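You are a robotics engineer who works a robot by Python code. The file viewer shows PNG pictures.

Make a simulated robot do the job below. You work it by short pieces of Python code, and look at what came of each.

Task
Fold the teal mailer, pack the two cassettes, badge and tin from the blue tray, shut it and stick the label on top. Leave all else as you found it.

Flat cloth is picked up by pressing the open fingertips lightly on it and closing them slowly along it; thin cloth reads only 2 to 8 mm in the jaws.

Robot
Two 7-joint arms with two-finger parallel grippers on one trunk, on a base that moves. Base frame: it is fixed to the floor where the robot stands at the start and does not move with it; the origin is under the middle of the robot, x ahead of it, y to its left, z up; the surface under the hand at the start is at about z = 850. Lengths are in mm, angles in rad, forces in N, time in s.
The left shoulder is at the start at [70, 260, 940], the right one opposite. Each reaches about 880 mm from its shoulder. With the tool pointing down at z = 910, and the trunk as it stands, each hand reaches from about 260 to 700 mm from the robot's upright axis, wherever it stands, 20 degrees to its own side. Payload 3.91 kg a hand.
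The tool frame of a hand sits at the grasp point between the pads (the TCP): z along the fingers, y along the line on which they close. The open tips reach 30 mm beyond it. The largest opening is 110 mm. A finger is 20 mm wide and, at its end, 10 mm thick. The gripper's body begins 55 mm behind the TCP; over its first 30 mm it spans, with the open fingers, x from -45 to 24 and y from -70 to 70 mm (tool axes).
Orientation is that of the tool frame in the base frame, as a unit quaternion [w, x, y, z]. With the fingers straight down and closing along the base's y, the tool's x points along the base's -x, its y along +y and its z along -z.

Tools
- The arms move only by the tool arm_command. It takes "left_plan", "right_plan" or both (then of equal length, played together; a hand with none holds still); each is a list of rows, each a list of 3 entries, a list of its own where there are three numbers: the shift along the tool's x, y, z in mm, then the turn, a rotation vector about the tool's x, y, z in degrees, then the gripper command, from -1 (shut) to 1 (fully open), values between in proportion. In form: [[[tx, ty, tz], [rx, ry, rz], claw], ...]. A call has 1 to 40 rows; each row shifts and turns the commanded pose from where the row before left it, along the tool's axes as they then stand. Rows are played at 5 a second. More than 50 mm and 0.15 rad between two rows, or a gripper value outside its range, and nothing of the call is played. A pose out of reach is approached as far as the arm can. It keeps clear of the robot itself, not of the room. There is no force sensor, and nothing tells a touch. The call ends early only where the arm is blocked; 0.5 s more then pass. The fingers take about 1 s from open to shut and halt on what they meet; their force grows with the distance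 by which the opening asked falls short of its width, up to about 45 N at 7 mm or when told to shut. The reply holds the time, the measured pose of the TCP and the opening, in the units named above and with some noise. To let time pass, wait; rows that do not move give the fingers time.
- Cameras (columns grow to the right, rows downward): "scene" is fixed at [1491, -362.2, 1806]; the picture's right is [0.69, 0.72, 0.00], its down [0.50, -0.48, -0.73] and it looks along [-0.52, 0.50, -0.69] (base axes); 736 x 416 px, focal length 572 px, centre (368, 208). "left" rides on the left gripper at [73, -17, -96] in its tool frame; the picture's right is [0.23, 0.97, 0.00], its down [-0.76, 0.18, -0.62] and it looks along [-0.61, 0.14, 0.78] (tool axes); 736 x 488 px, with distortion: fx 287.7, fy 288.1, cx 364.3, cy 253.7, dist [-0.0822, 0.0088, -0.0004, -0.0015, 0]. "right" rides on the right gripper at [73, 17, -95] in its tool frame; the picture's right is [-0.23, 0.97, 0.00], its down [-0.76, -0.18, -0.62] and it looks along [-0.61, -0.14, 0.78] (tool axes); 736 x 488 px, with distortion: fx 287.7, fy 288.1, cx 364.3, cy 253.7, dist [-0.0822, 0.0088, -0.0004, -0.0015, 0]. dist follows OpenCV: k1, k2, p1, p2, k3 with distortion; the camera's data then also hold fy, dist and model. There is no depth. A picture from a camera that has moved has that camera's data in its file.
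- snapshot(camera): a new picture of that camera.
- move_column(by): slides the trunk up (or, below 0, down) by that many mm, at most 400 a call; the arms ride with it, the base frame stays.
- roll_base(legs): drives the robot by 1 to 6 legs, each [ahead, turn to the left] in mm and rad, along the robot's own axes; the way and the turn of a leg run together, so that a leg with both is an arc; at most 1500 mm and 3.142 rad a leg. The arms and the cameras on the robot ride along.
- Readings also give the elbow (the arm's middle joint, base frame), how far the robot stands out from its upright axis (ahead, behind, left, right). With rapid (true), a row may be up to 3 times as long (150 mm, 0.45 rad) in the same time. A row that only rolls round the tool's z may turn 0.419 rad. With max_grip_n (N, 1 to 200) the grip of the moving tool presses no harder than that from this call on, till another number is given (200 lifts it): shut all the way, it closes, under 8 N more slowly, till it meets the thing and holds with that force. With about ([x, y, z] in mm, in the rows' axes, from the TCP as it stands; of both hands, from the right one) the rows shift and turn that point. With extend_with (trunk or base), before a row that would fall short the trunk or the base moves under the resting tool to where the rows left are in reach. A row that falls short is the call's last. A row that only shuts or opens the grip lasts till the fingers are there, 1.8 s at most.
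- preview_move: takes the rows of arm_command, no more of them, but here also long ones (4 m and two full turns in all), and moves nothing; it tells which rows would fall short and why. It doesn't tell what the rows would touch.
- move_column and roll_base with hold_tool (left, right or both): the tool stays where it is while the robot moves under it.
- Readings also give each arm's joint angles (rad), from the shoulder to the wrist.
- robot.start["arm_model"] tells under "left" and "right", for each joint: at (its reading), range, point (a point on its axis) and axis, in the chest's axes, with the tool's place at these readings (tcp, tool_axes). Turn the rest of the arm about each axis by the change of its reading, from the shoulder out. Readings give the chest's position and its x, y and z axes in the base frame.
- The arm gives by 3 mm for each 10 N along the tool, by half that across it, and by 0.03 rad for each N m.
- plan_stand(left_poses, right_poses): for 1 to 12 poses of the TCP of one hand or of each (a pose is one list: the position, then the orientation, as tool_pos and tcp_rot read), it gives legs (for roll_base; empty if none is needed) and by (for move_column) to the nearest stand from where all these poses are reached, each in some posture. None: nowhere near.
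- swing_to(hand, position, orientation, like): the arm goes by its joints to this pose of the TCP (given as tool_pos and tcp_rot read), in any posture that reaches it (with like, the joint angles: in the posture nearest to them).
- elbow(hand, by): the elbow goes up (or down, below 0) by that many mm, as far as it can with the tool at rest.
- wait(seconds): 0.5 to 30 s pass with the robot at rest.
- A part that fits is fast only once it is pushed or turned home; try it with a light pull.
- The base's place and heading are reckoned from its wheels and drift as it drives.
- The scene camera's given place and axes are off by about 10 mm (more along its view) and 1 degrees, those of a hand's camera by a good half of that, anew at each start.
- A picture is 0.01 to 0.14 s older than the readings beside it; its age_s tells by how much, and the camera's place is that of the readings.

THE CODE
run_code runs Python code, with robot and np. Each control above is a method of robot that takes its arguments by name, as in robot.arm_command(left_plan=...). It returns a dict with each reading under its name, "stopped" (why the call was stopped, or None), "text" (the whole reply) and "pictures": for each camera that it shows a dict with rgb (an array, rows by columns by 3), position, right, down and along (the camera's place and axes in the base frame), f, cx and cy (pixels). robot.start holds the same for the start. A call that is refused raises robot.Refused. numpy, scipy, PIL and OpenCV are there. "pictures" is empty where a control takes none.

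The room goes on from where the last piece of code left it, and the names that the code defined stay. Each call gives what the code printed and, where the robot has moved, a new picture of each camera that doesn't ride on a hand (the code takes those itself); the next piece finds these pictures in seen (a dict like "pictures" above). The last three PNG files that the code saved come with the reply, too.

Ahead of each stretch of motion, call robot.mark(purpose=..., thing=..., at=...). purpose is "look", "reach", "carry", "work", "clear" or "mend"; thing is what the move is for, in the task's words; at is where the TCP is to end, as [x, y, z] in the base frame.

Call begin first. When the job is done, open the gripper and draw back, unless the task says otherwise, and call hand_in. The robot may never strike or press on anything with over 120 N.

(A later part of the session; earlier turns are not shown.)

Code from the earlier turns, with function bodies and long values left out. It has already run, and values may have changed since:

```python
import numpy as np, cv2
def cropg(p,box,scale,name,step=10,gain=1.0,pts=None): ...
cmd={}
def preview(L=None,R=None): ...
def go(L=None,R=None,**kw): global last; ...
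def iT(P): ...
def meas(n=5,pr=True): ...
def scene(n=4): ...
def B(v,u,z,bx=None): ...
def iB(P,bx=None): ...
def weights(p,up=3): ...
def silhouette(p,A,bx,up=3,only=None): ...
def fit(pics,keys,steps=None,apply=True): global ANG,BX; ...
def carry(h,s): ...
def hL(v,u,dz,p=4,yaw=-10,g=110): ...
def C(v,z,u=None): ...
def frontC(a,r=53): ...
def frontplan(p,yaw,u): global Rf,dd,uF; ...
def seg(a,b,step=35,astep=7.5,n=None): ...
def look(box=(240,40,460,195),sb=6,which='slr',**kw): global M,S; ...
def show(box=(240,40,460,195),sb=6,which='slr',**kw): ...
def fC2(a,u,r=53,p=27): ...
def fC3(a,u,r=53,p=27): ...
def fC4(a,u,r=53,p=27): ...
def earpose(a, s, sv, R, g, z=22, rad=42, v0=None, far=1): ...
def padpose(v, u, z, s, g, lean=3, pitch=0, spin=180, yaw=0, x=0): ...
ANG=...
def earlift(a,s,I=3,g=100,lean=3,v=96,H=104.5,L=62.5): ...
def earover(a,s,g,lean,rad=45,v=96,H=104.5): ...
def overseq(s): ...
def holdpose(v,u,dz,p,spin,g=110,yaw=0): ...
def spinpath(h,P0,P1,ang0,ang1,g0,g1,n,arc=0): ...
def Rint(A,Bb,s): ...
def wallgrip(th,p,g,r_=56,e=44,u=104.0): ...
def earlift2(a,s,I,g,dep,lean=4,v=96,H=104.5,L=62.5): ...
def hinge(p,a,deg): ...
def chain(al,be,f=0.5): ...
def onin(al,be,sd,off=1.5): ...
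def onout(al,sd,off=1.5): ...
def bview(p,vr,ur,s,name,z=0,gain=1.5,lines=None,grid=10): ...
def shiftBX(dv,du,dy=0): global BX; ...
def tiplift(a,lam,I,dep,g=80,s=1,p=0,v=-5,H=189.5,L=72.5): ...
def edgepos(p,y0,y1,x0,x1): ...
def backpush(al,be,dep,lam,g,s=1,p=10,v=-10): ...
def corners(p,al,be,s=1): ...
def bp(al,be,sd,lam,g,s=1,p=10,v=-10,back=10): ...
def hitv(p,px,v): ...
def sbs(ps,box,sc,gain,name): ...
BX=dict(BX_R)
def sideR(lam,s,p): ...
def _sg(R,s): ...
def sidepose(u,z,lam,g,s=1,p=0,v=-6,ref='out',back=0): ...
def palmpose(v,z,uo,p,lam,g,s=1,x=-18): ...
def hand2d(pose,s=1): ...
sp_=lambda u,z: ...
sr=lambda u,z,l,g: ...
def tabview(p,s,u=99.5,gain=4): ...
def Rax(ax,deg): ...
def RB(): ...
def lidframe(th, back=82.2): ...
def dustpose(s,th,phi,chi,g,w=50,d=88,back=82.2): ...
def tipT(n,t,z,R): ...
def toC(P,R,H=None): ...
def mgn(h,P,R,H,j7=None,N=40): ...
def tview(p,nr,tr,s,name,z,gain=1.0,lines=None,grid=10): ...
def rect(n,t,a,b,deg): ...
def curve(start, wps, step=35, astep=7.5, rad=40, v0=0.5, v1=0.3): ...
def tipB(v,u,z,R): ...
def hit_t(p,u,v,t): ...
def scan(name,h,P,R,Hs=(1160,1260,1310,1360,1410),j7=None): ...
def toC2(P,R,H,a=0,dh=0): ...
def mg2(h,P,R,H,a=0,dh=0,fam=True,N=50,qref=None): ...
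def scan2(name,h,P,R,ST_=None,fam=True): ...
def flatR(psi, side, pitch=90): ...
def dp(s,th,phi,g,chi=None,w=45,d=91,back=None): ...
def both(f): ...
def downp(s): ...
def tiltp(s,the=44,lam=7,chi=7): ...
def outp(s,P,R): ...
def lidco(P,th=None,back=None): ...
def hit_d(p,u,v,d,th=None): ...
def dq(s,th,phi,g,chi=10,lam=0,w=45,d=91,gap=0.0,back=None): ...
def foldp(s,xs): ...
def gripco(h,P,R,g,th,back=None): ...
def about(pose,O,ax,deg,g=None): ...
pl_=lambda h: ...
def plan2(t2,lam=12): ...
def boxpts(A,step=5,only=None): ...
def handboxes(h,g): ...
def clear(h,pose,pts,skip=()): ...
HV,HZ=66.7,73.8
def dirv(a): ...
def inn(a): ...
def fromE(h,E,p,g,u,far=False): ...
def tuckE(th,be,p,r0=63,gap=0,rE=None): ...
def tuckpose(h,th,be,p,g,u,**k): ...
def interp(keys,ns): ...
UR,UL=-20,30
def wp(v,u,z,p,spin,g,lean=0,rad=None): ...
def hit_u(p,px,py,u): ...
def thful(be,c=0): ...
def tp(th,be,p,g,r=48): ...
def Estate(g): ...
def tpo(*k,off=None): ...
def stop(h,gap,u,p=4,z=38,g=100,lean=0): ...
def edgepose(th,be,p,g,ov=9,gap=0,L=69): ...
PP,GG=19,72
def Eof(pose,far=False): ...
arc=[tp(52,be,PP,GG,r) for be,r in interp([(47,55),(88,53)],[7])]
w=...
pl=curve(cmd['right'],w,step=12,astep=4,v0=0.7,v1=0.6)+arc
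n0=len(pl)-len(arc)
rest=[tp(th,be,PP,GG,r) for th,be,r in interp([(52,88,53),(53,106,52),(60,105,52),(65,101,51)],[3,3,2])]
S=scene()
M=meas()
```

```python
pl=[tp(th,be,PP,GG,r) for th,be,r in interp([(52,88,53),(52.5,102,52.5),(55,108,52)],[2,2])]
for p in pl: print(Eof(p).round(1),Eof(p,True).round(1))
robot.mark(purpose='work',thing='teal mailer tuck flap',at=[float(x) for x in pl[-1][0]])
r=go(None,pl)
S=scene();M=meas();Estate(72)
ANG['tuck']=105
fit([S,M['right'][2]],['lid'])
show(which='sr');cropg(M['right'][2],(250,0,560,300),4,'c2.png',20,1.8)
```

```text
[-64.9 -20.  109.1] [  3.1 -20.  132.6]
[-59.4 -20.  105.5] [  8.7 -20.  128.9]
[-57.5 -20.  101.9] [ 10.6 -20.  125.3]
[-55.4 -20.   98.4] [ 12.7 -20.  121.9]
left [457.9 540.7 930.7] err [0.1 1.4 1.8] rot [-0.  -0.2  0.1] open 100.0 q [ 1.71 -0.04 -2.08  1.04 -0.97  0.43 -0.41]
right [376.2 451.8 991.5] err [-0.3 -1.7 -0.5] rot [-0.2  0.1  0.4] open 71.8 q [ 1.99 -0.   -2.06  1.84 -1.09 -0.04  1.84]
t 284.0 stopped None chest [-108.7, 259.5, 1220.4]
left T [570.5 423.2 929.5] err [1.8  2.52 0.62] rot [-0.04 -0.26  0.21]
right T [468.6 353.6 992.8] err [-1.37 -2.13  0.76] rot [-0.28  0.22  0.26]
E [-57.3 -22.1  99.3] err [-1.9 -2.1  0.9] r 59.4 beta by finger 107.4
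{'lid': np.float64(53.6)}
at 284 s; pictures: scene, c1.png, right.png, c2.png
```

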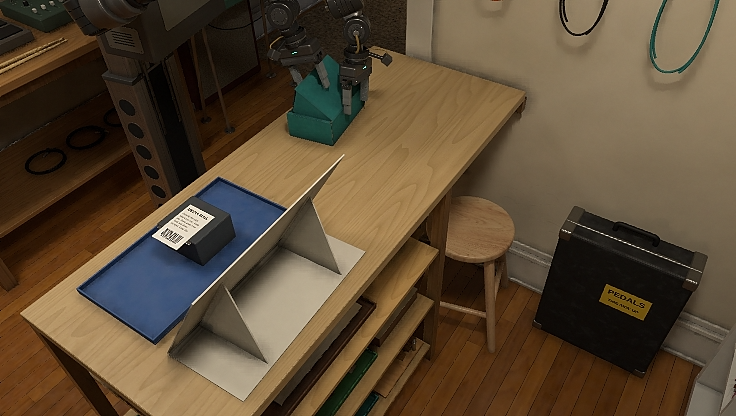

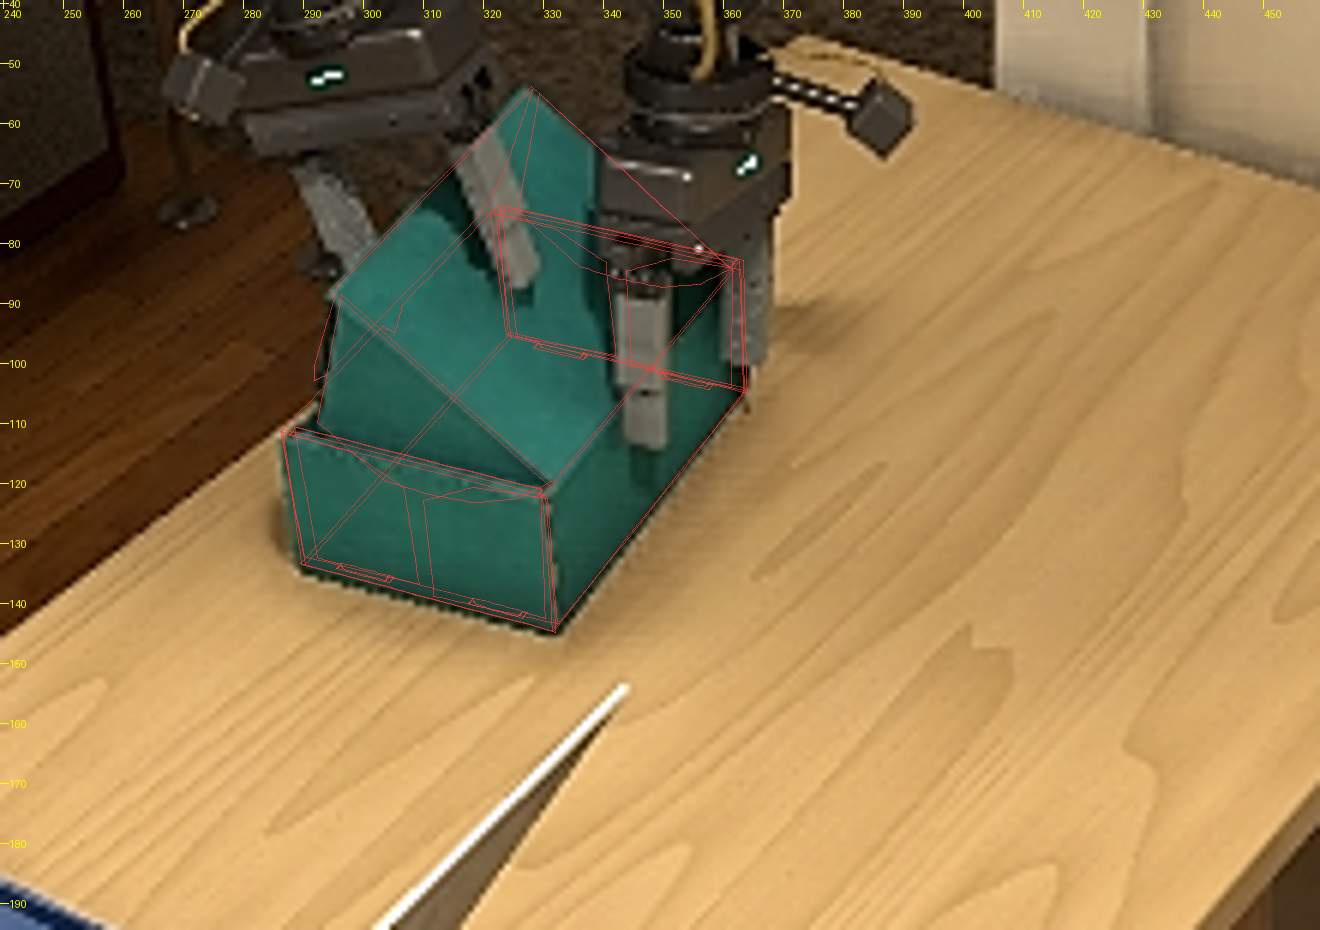

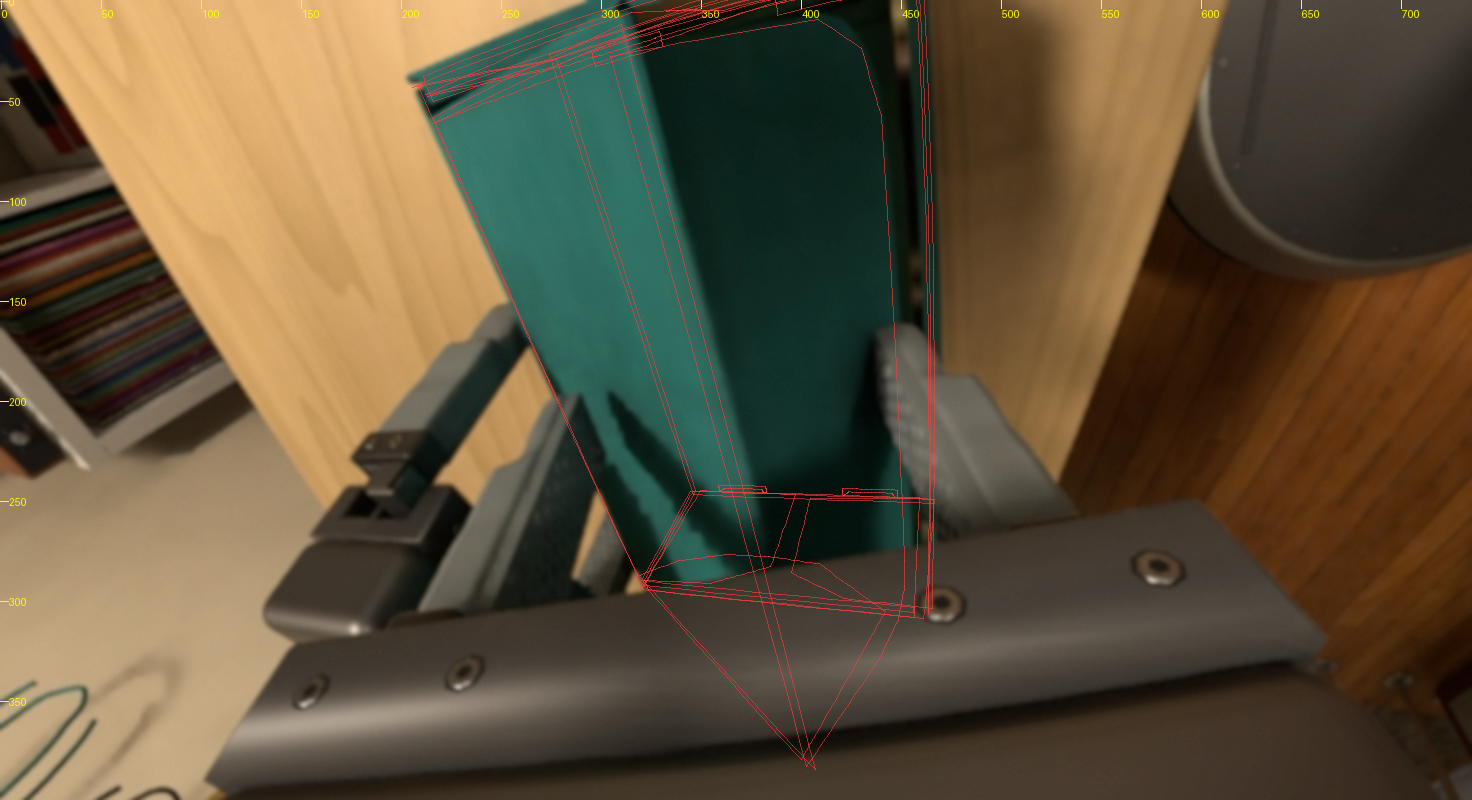

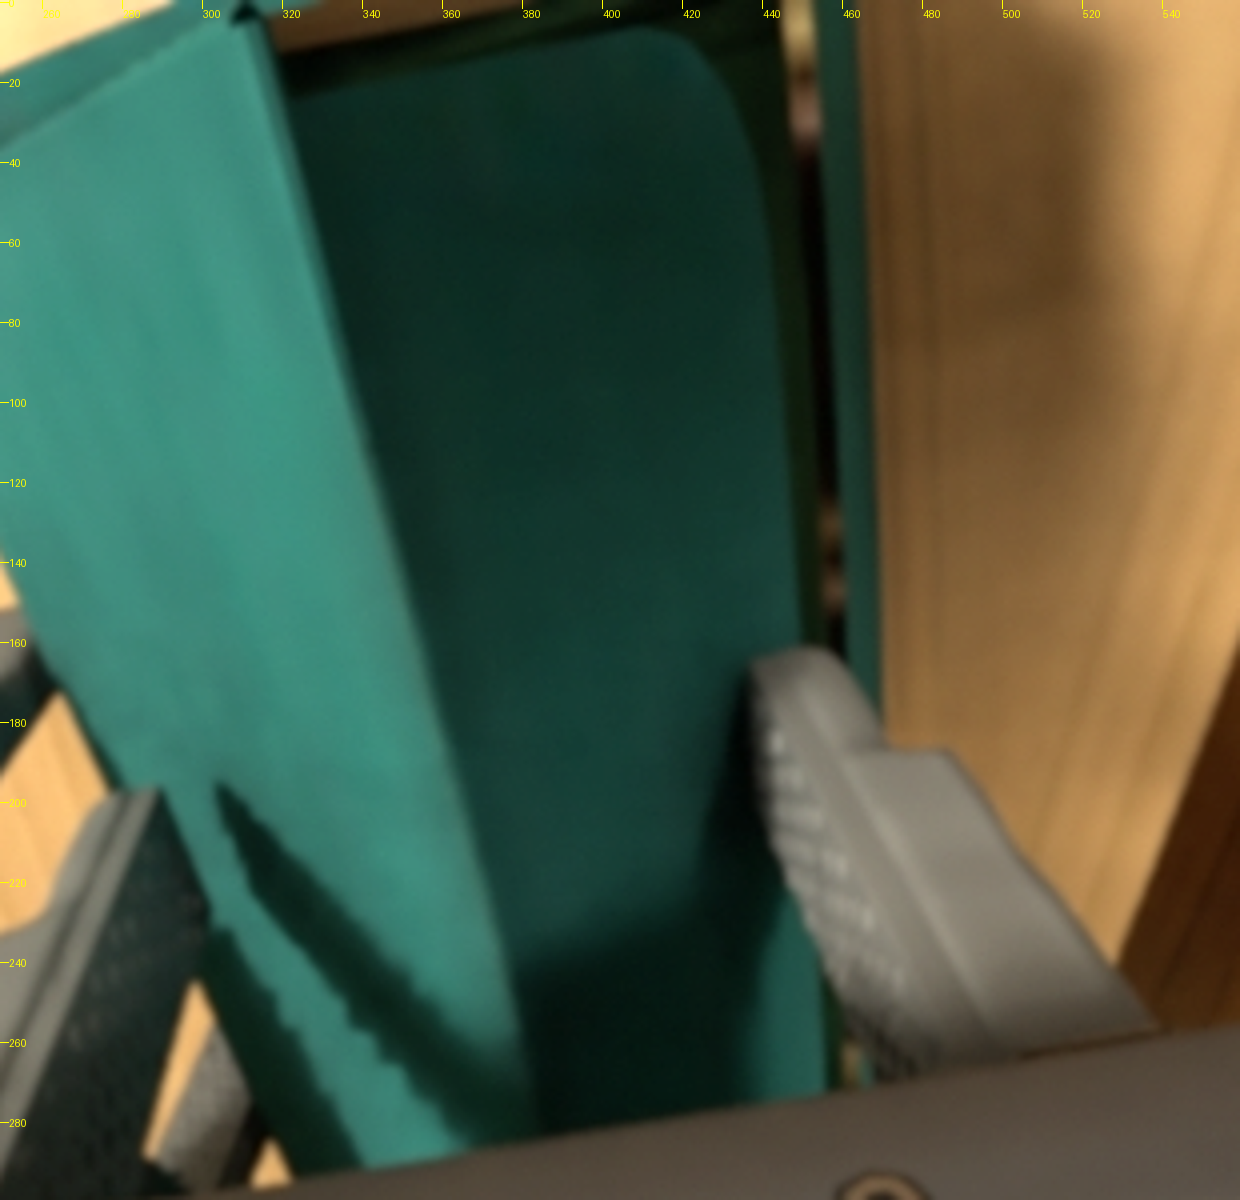

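```python
pl=[fromE('right',np.array(e,float),PP,GG,UR) for e in [(-55.7,94.5),(-56.1,90),(-56.6,85.5),(-58.2,81.5),(-59.8,79)]]
robot.mark(purpose='work',thing='teal mailer tuck flap',at=[float(x) for x in pl[-1][0]])
r=go(None,pl)
S=scene();M=meas()
ANG['tuck']=101;ANG['lid']=65
fit([S,M['right'][2]],['lid']);Estate(72)
show(which='sr');cropg(M['right'][2],(250,0,560,300),4,'c2.png',20,1.8)
```

```text
left [457.9 540.7 930.7] err [0.1 1.4 1.8] rot [-0.  -0.2  0.1] open 100.0 q [ 1.71 -0.04 -2.08  1.04 -0.97  0.43 -0.41]
right [373.6 450.4 973.8] err [ 1.2 -1.5  1.2] rot [-0.1 -0.3  0.3] open 72.2 q [ 1.95 -0.01 -2.08  1.84 -1.08 -0.09  1.86]
t 285.3 stopped None chest [-108.6, 259.3, 1220.5]
left T [569.9 423.1 930.2] err [1.23 2.41 1.25] rot [-0.05 -0.23  0.12]
right T [465.4 353.2 972.3] err [-0.24 -1.83 -0.25] rot [-0.18 -0.15  0.27]
{'lid': np.float64(62.1)}
E [-60.3 -22.   78.7] err [-0.5 -2.  -0.3] r 57.0 beta by finger 106.5
at 285 s; pictures: scene, c1.png, right.png, c2.png
```

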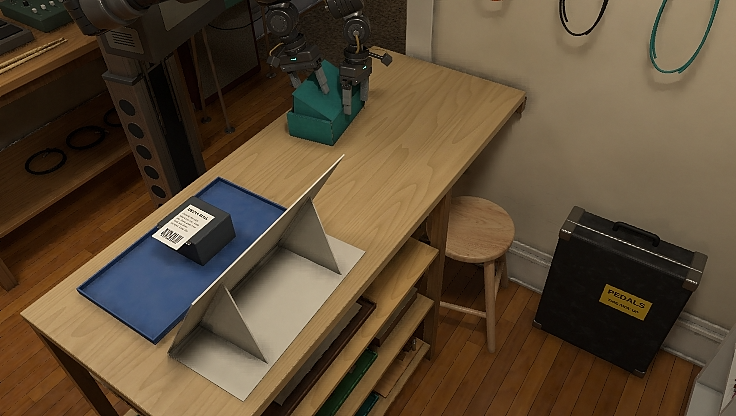

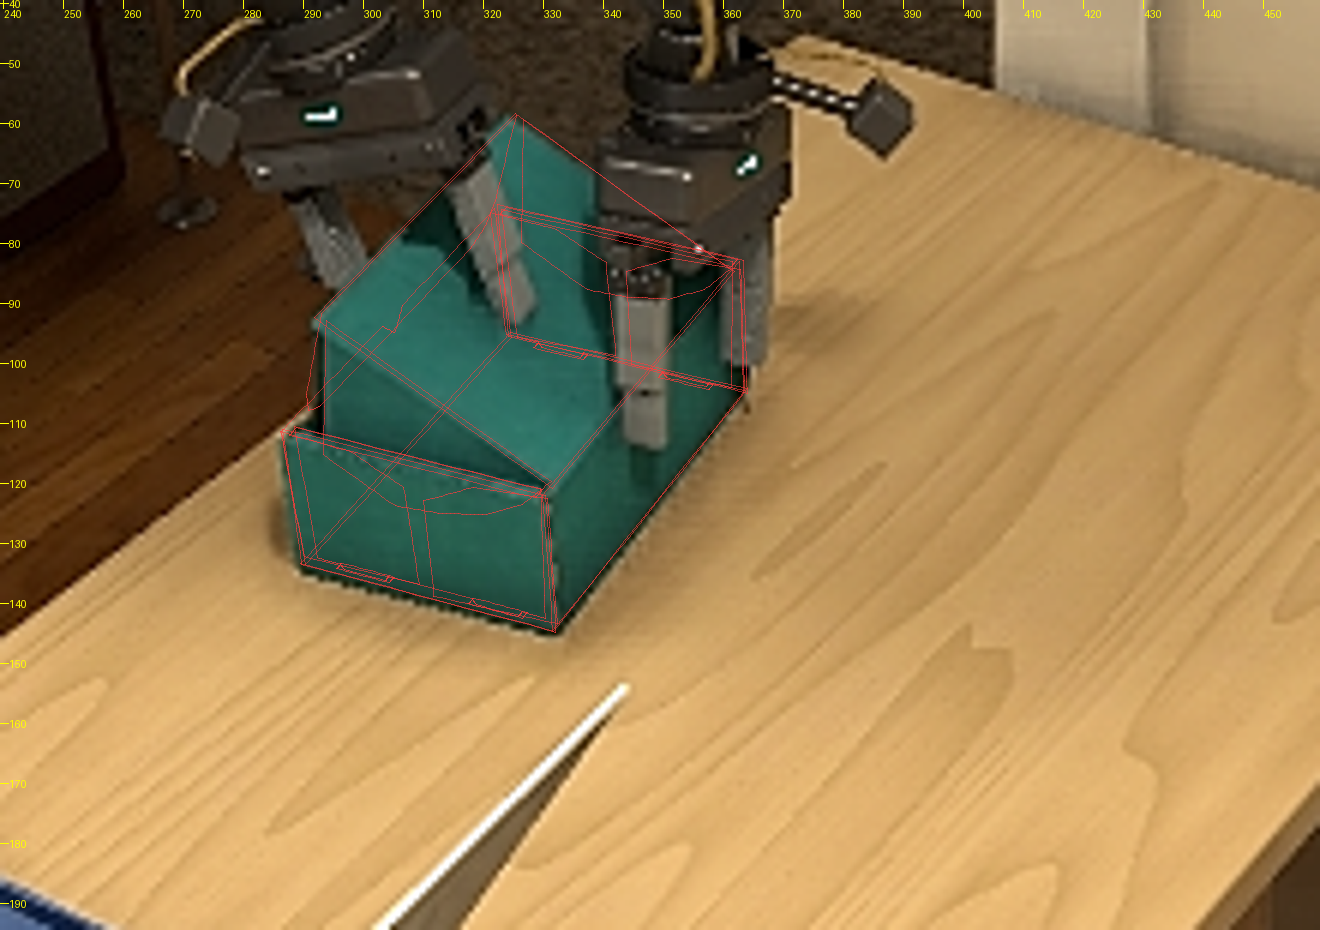

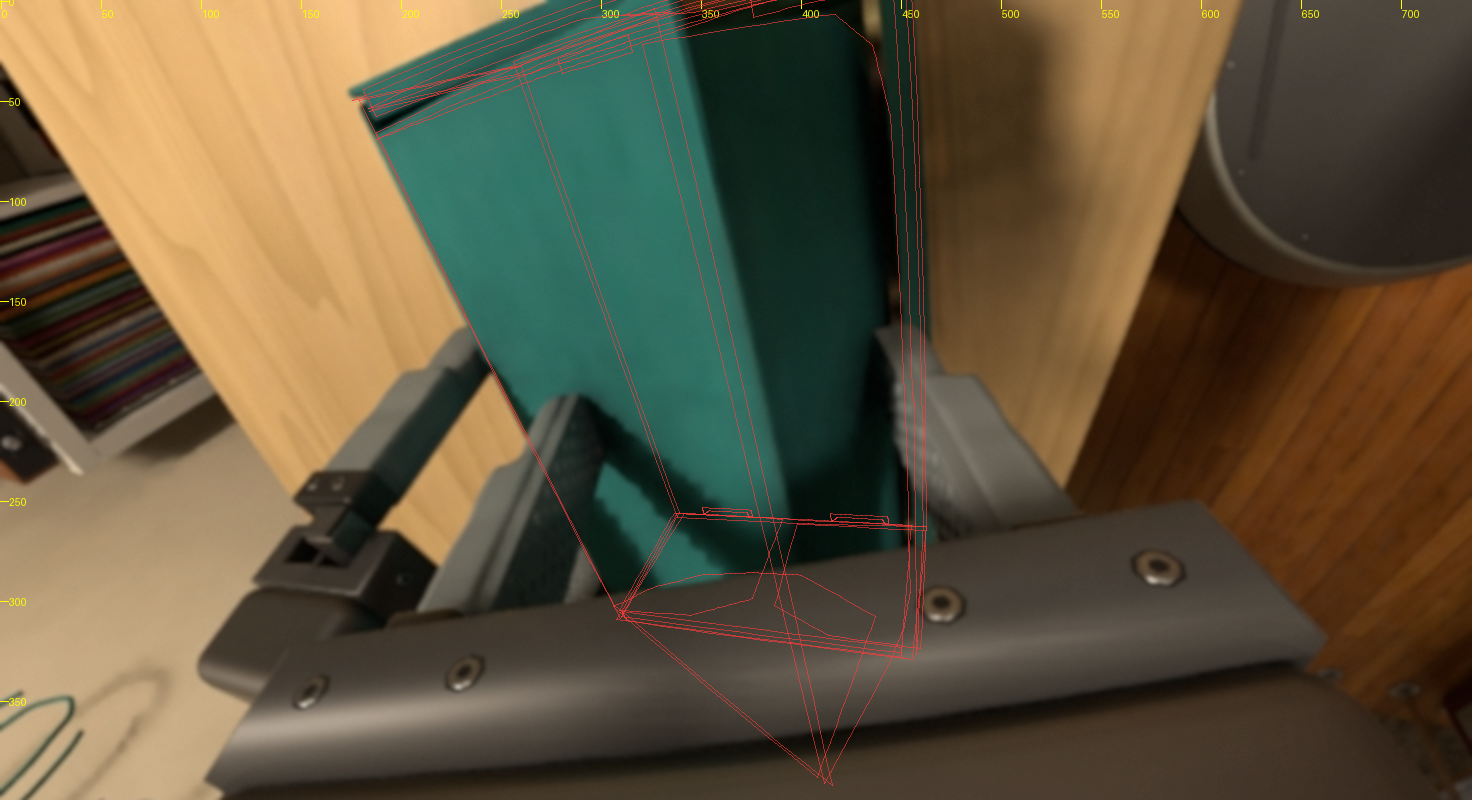

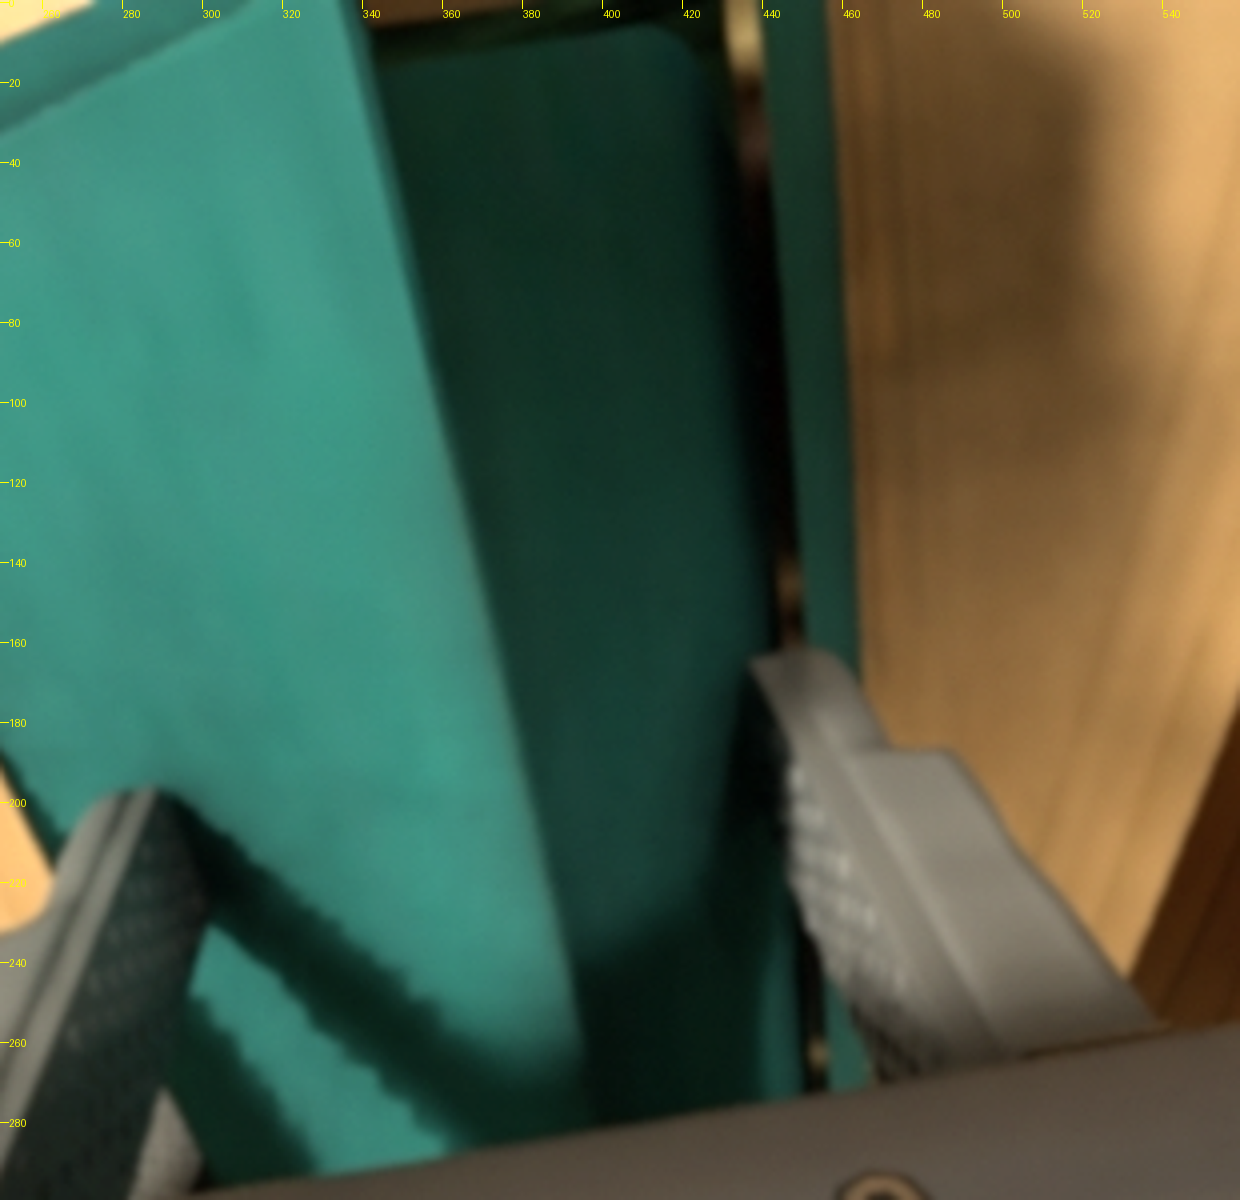

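```python
def lidF(th,s,p,g=GG,u=UR): return fromE('right',np.array([HV,HZ])+s*dirv(th)-1.3*inn(th),p,g,u,far=True)
ks=interp([(65.3,65,19),(71,68,13),(76,80,11),(83,95,10),(89.5,104,10)],[2,2,2,2])
pl=[lidF(*k) for k in ks]
for k,p in zip(ks,pl):
    A=dict(ANG);A['lid']=k[0];A['tuck']=92;A['front']=87.5
    print(np.round(k,1),Eof(p).round(1),Eof(p,True).round(1),clear('right',p,boxpts(A,only=['front'])),clear('right',p,boxpts(A,only=['lid']),skip=('f-',)))
preview(None,pl)
```

```text
[68.2 66.5 16. ] [-63.7 -20.   79.9] [  5.5 -20.   99.8] (6.0, 'f+', 'front') (20.9, 'f+u', 'lid')
[71. 68. 13.] [-67.3 -20.   81. ] [  2.8 -20.   97.2] (8.2, 'f+', 'front') (18.8, 'f+u', 'lid')
[73.5 74.  12. ] [-74.3 -20.   81.1] [ -3.9 -20.   96.1] (10.6, 'f+', 'front') (22.3, 'f+', 'lid')
[76. 80. 11.] [-81.3 -20.   80.7] [-10.6 -20.   94.4] (15.4, 'f+', 'front') (25.5, 'f-u', 'lid')
[79.5 87.5 10.5] [-89.9 -20.   77.9] [-19.1 -20.   91. ] (22.2, 'f+', 'front') (26.2, 'f-u', 'lid')
[83. 95. 10.] [-98.3 -20.   74.2] [-27.4 -20.   86.7] (30.0, 'f+', 'front') (26.8, 'f-u', 'lid')
[86.2 99.5 10. ] [-103.4  -20.    69.1] [-32.5 -20.   81.6] (35.1, 'f+', 'front') (27.1, 'f-u', 'lid')
[ 89.5 104.   10. ] [-108.2  -20.    63.5] [-37.3 -20.   76. ] (31.3, 'f-', 'front') (27.4, 'f-u', 'lid')
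every row is in reach
at 285 s; pictures: scene
```

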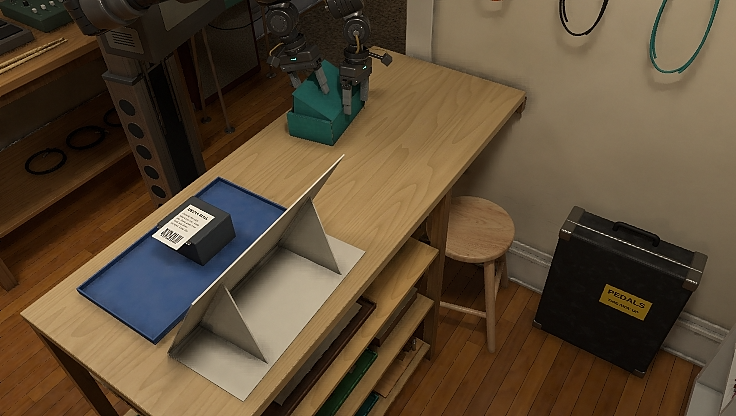

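```python
robot.mark(purpose='work',thing='teal mailer lid',at=[float(x) for x in pl[-1][0]])
r=go(None,pl)
S=scene();M=meas()
print(iB(M['right'][0]+M['right'][1]@[0,-36,30]).round(1))
ANG['tuck']=90;ANG['lid']=88
fit([S,M['right'][2]],['lid'])
show(which='sr');cropg(M['right'][2],(0,0,736,400),2,'c2.png',50,1.5)
```

```text
left [457.7 540.3 930.6] err [-0.1  1.   1.7] rot [ 0.  -0.2 -0. ] open 100.0 q [ 1.71 -0.04 -2.08  1.04 -0.97  0.43 -0.41]
right [335.6 433.4 954.2] err [ 2.3 -2.1  1.4] rot [ 0.1 -0.6  0.1] open 72.0 q [ 1.91 -0.   -2.05  1.88 -1.08  0.01  1.89]
t 287.3 stopped None chest [-108.2, 259.9, 1220.5]
left T [568.6 423.1 930.2] err [-0.14  2.46  1.24] rot [-0.03 -0.23 -0.01]
right T [424.8 346.8 954.1] err [ 1.02 -1.17  1.32] rot [-0.07 -0.54  0.08]
[-36.3 -21.3  77.7]
{'lid': np.float64(65.4)}
at 287 s; pictures: scene, c1.png, right.png, c2.png
```

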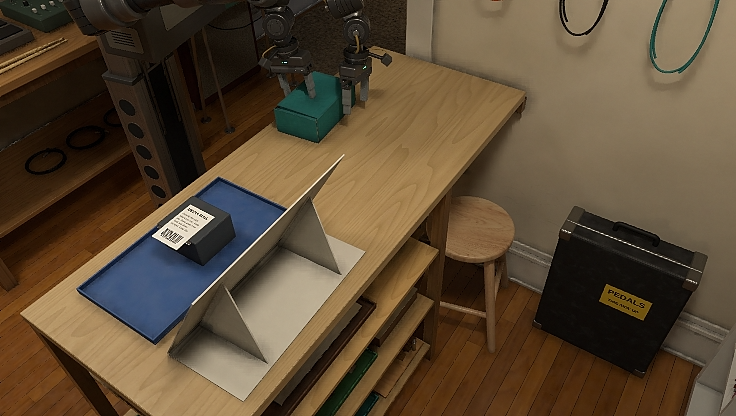

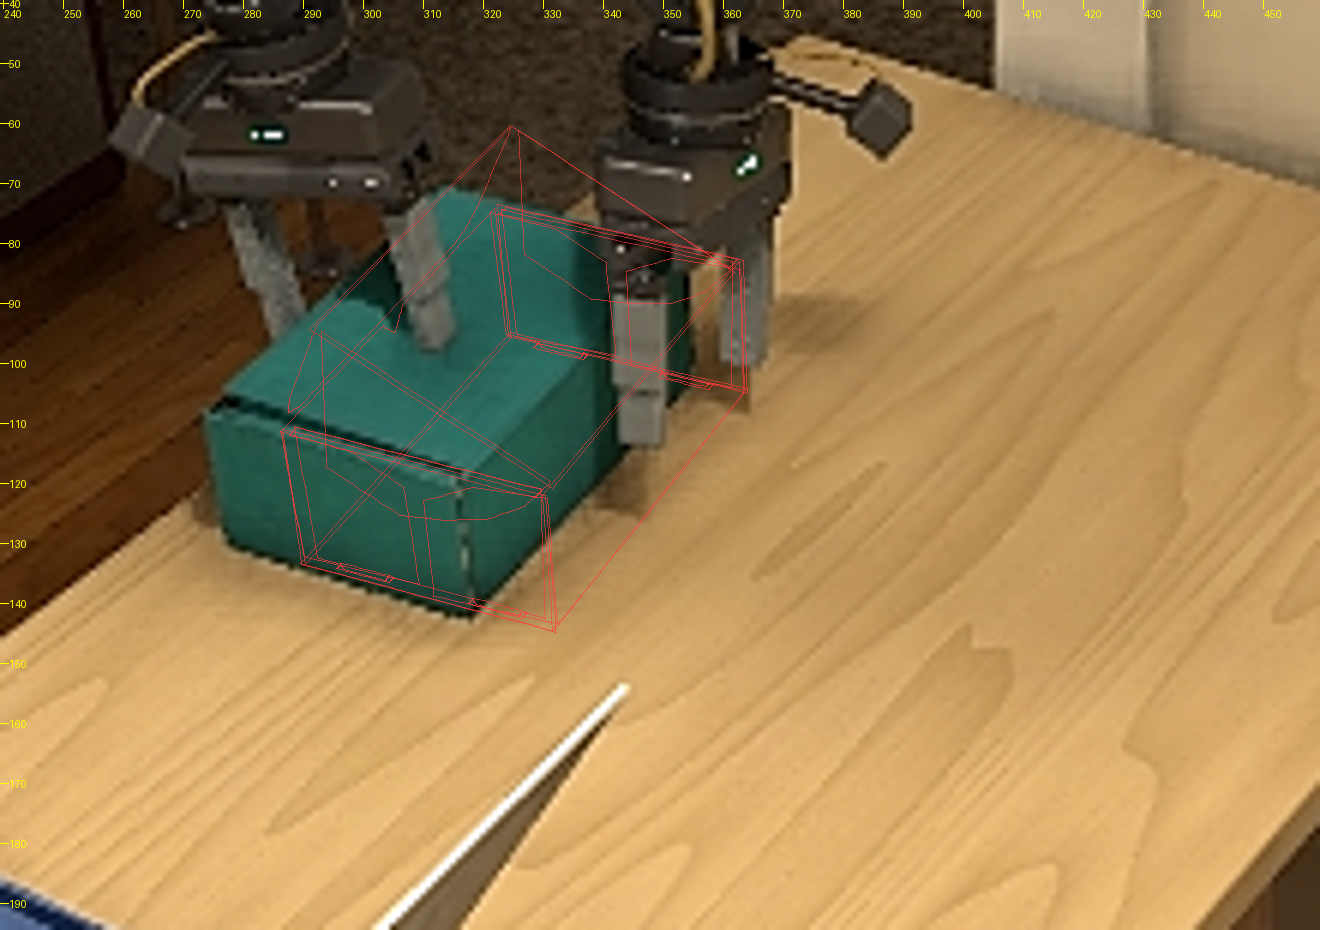

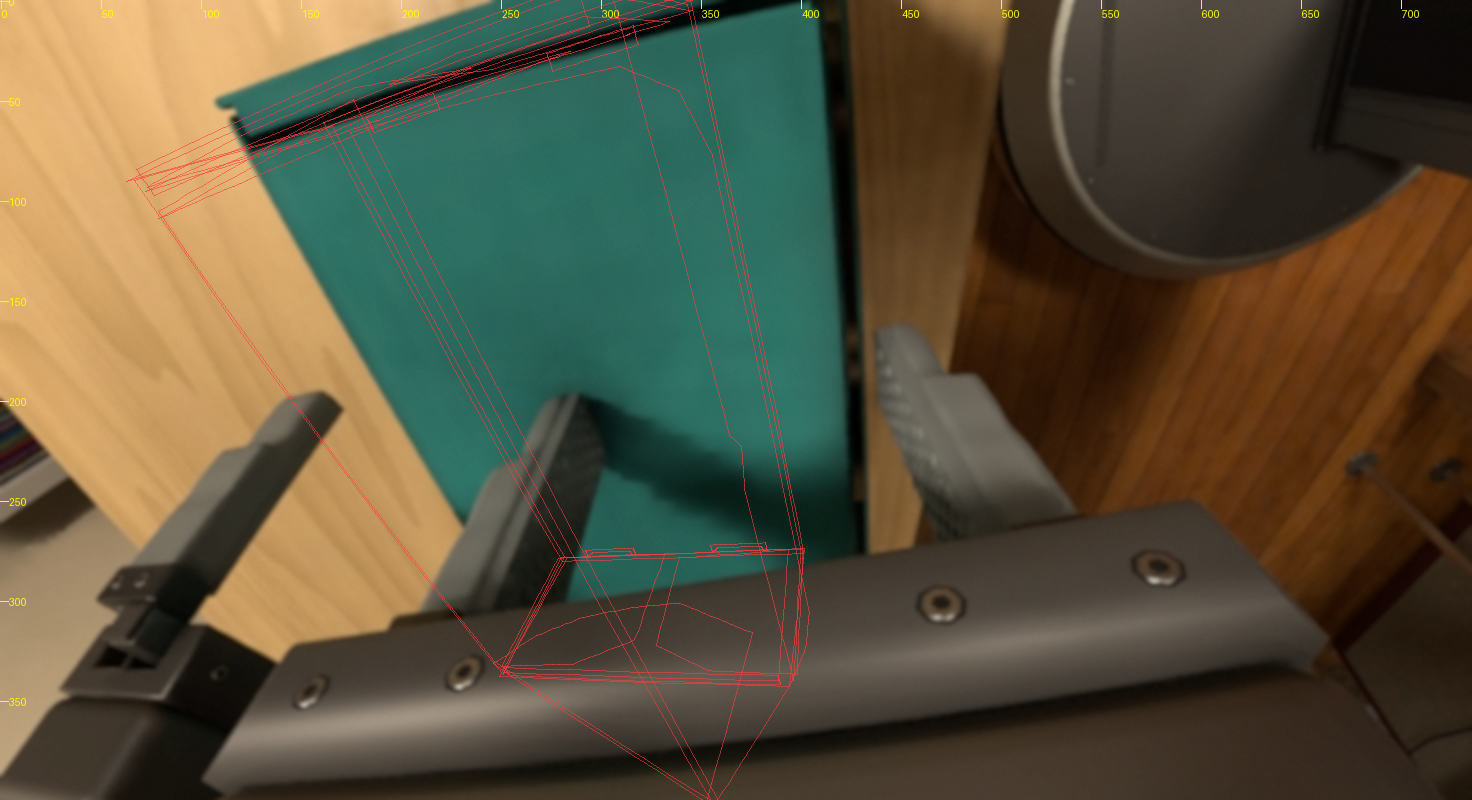

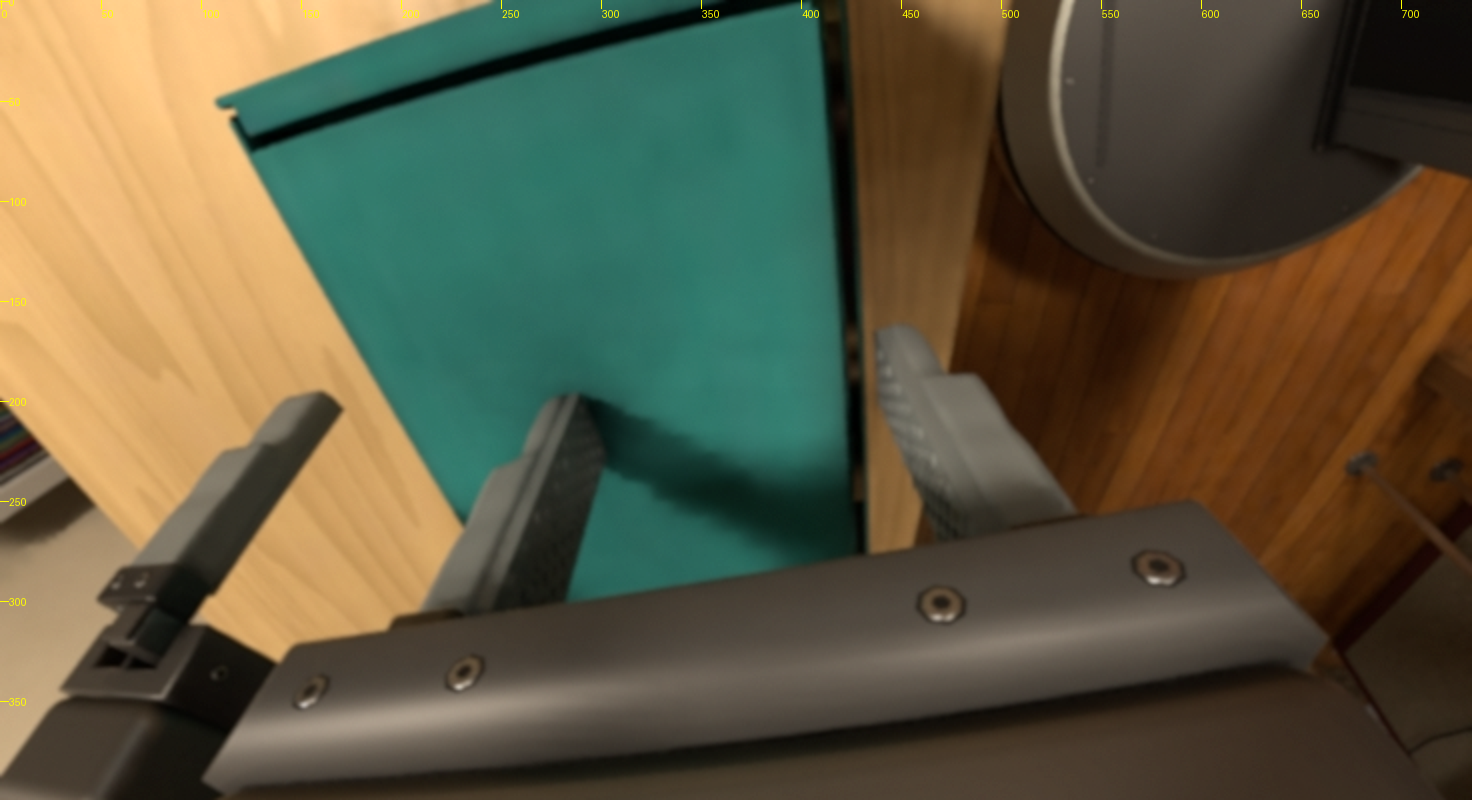

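```python
BXold=dict(BX)
ANG['lid']=88;ANG['tuck']=92;ANG['front']=89
shiftBX(-35,0,-2)
fit([S,M['right'][2],M['left'][2]],['n','t','yaw'])
fit([S,M['right'][2],M['left'][2]],['n','t','yaw','lid'])
print(BX,ANG)
print('F',iB(M['right'][0]+M['right'][1]@[0,-36,30]).round(1))
for v,u in[(-68,-111),(-68,111),(68,-111),(68,111)]: print(iT(B(v,u,0)).round(1))
show(which='slr')
```

```text
{'n': 462.88000394619684, 't': 374.82333379487625, 'yaw': 7.5}
{'n': np.float64(462.5), 't': np.float64(372.7), 'yaw': np.float64(7.1)}
{'n': np.float64(462.7), 't': np.float64(372.4), 'yaw': np.float64(7.0), 'lid': np.float64(84.4)}
{'n': 462.7385294918013, 't': 372.3758665074274, 'yaw': 7.047936460153215} {'front': 89, 'efL': 90, 'efR': 89, 'ebR': 87, 'ebL': 90, 'back': 90, 'lid': 84.38002456039072, 'inL': 180, 'outL': 90, 'inR': 180, 'outR': 90, 'dustL': 87, 'dustR': 87, 'tuck': 92}
F [  0.1 -18.9  77.7]
[408.9 253.9 853.5]
[381.6 474.2 853.5]
[543.8 270.6 853.5]
[516.6 490.9 853.5]
at 287 s; pictures: c1.png, left.png, right.png
```

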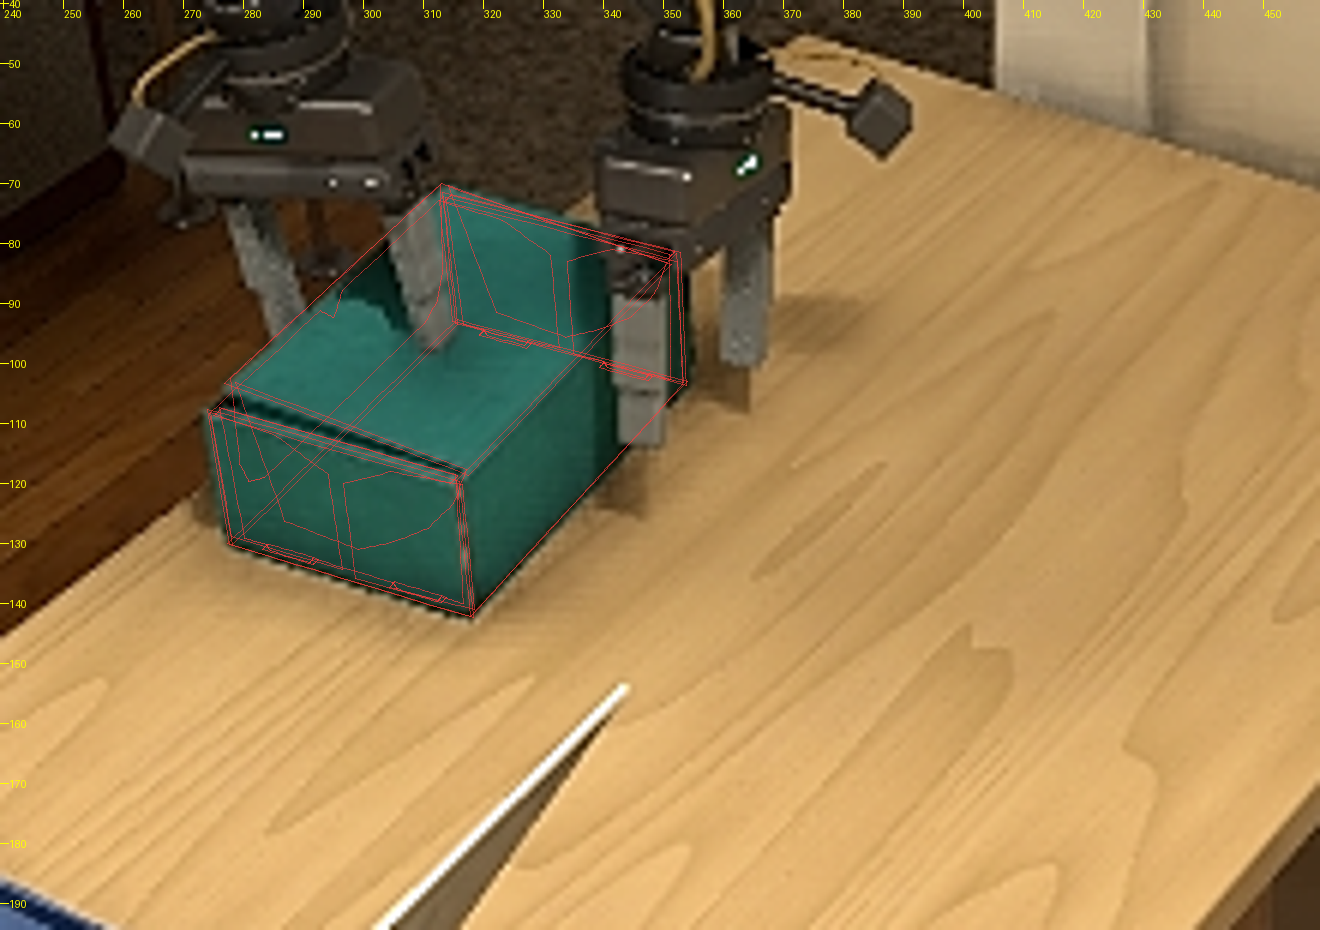

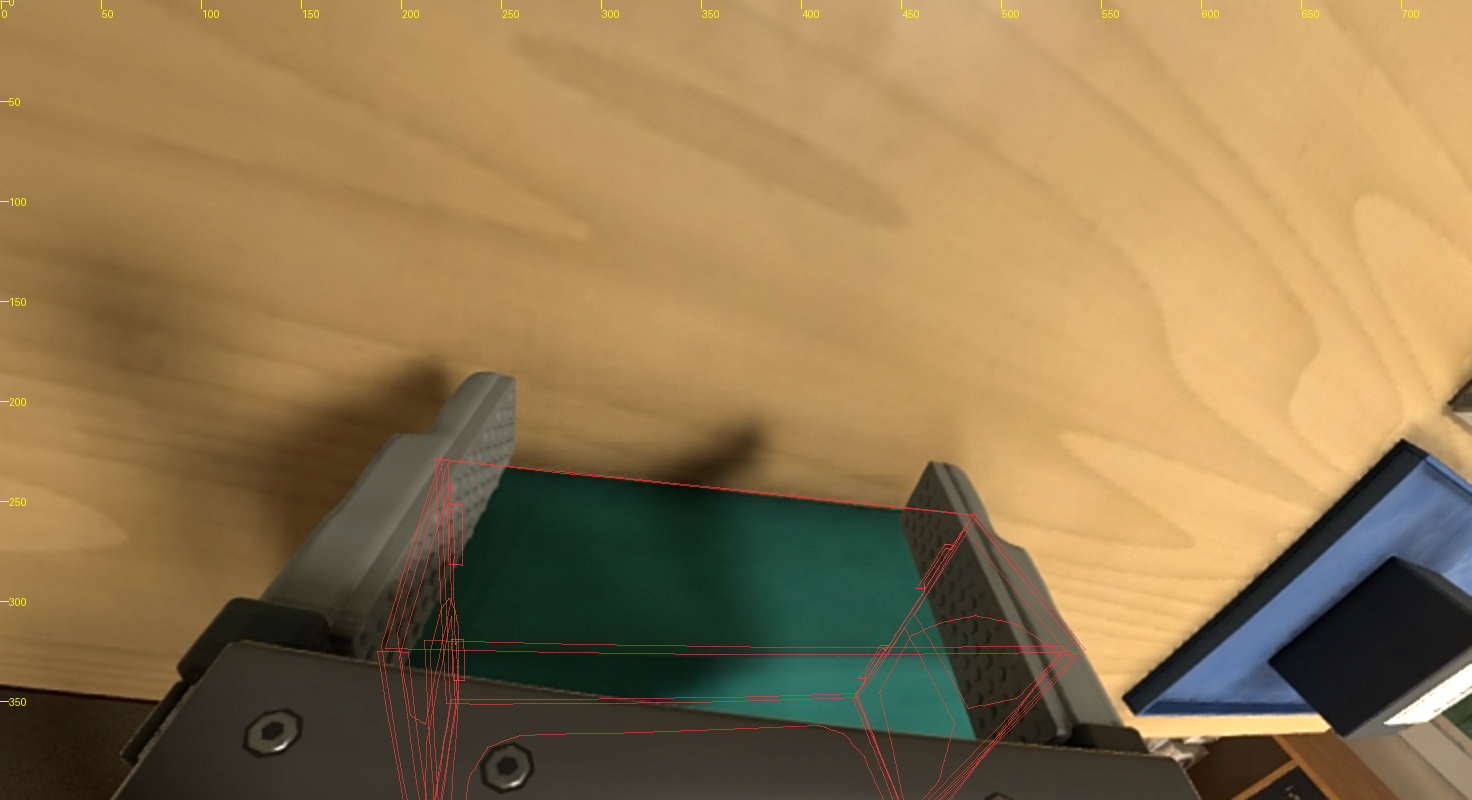

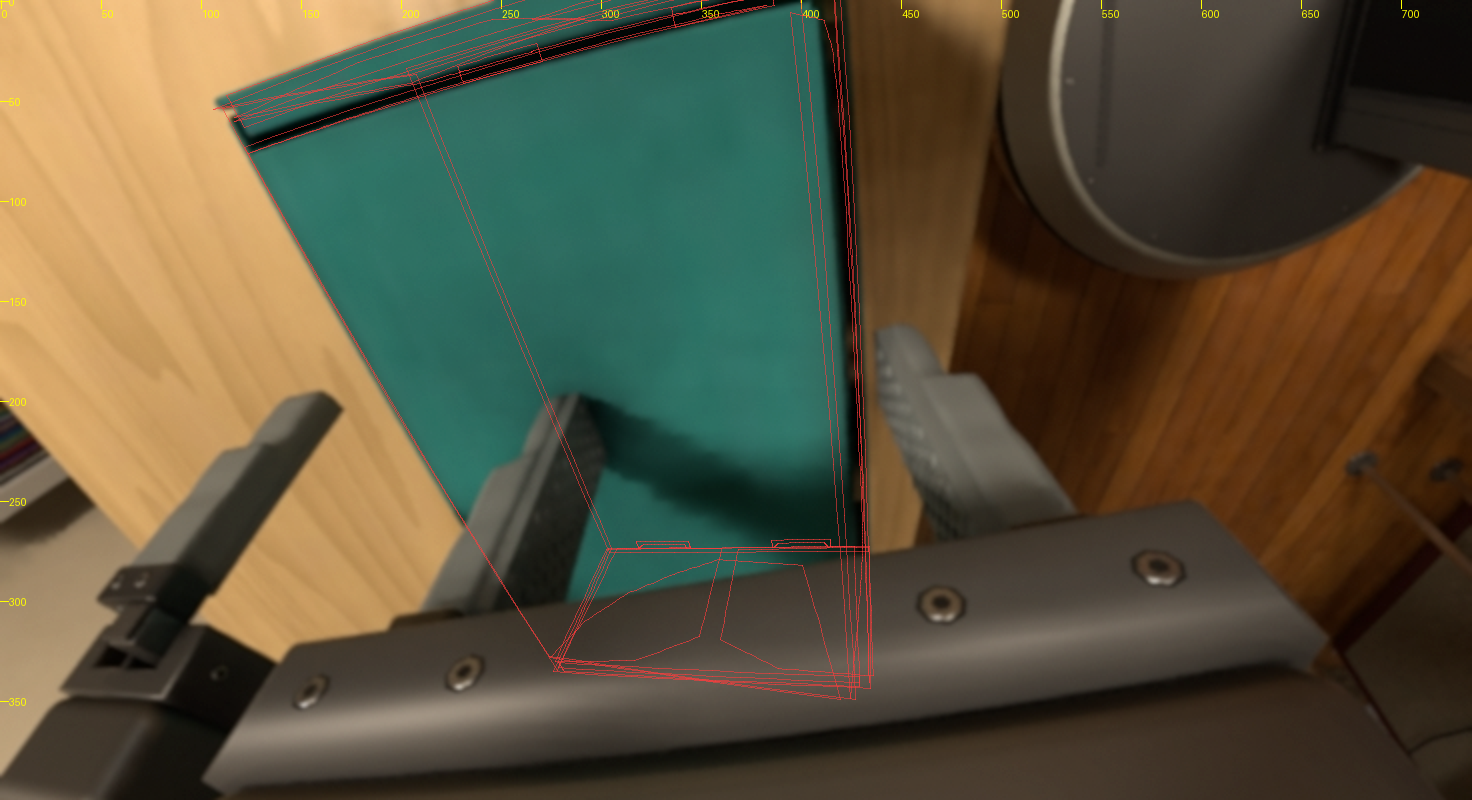

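```python
P,R,g=cmd['right']
pl=[(P+np.array([0,0,-d]),R,g) for d in (2,4,5.5)]
robot.mark(purpose='work',thing='teal mailer lid',at=[float(x) for x in pl[-1][0]])
r=go(None,pl)
S=scene();M=meas()
print('F',iB(M['right'][0]+M['right'][1]@[0,-36,30]).round(1))
ANG['lid']=90;ANG['tuck']=90
show(which='sr');cropg(S,(265,60,365,150),12,'c2.png',10,1.6)
```

```text
left [457.5 540.3 930.6] err [-0.3  1.   1.7] rot [ 0.  -0.2 -0. ] open 100.0 q [ 1.71 -0.04 -2.08  1.04 -0.97  0.43 -0.41]
right [334.4 434.5 948.3] err [ 1.1 -1.   1. ] rot [ 0.1 -0.5  0.3] open 71.8 q [ 1.9  -0.   -2.06  1.88 -1.08 -0.    1.89]
t 288.2 stopped None chest [-108.4, 259.9, 1220.5]
left T [568.5 423.  930.3] err [-0.25  2.37  1.34] rot [-0.03 -0.23 -0.  ]
right T [423.6 346.7 947.9] err [-0.21 -1.33  0.58] rot [-0.08 -0.45  0.1 ]
F [ -1.2 -18.9  71.4]
at 288 s; pictures: scene, c1.png, right.png, c2.png
```

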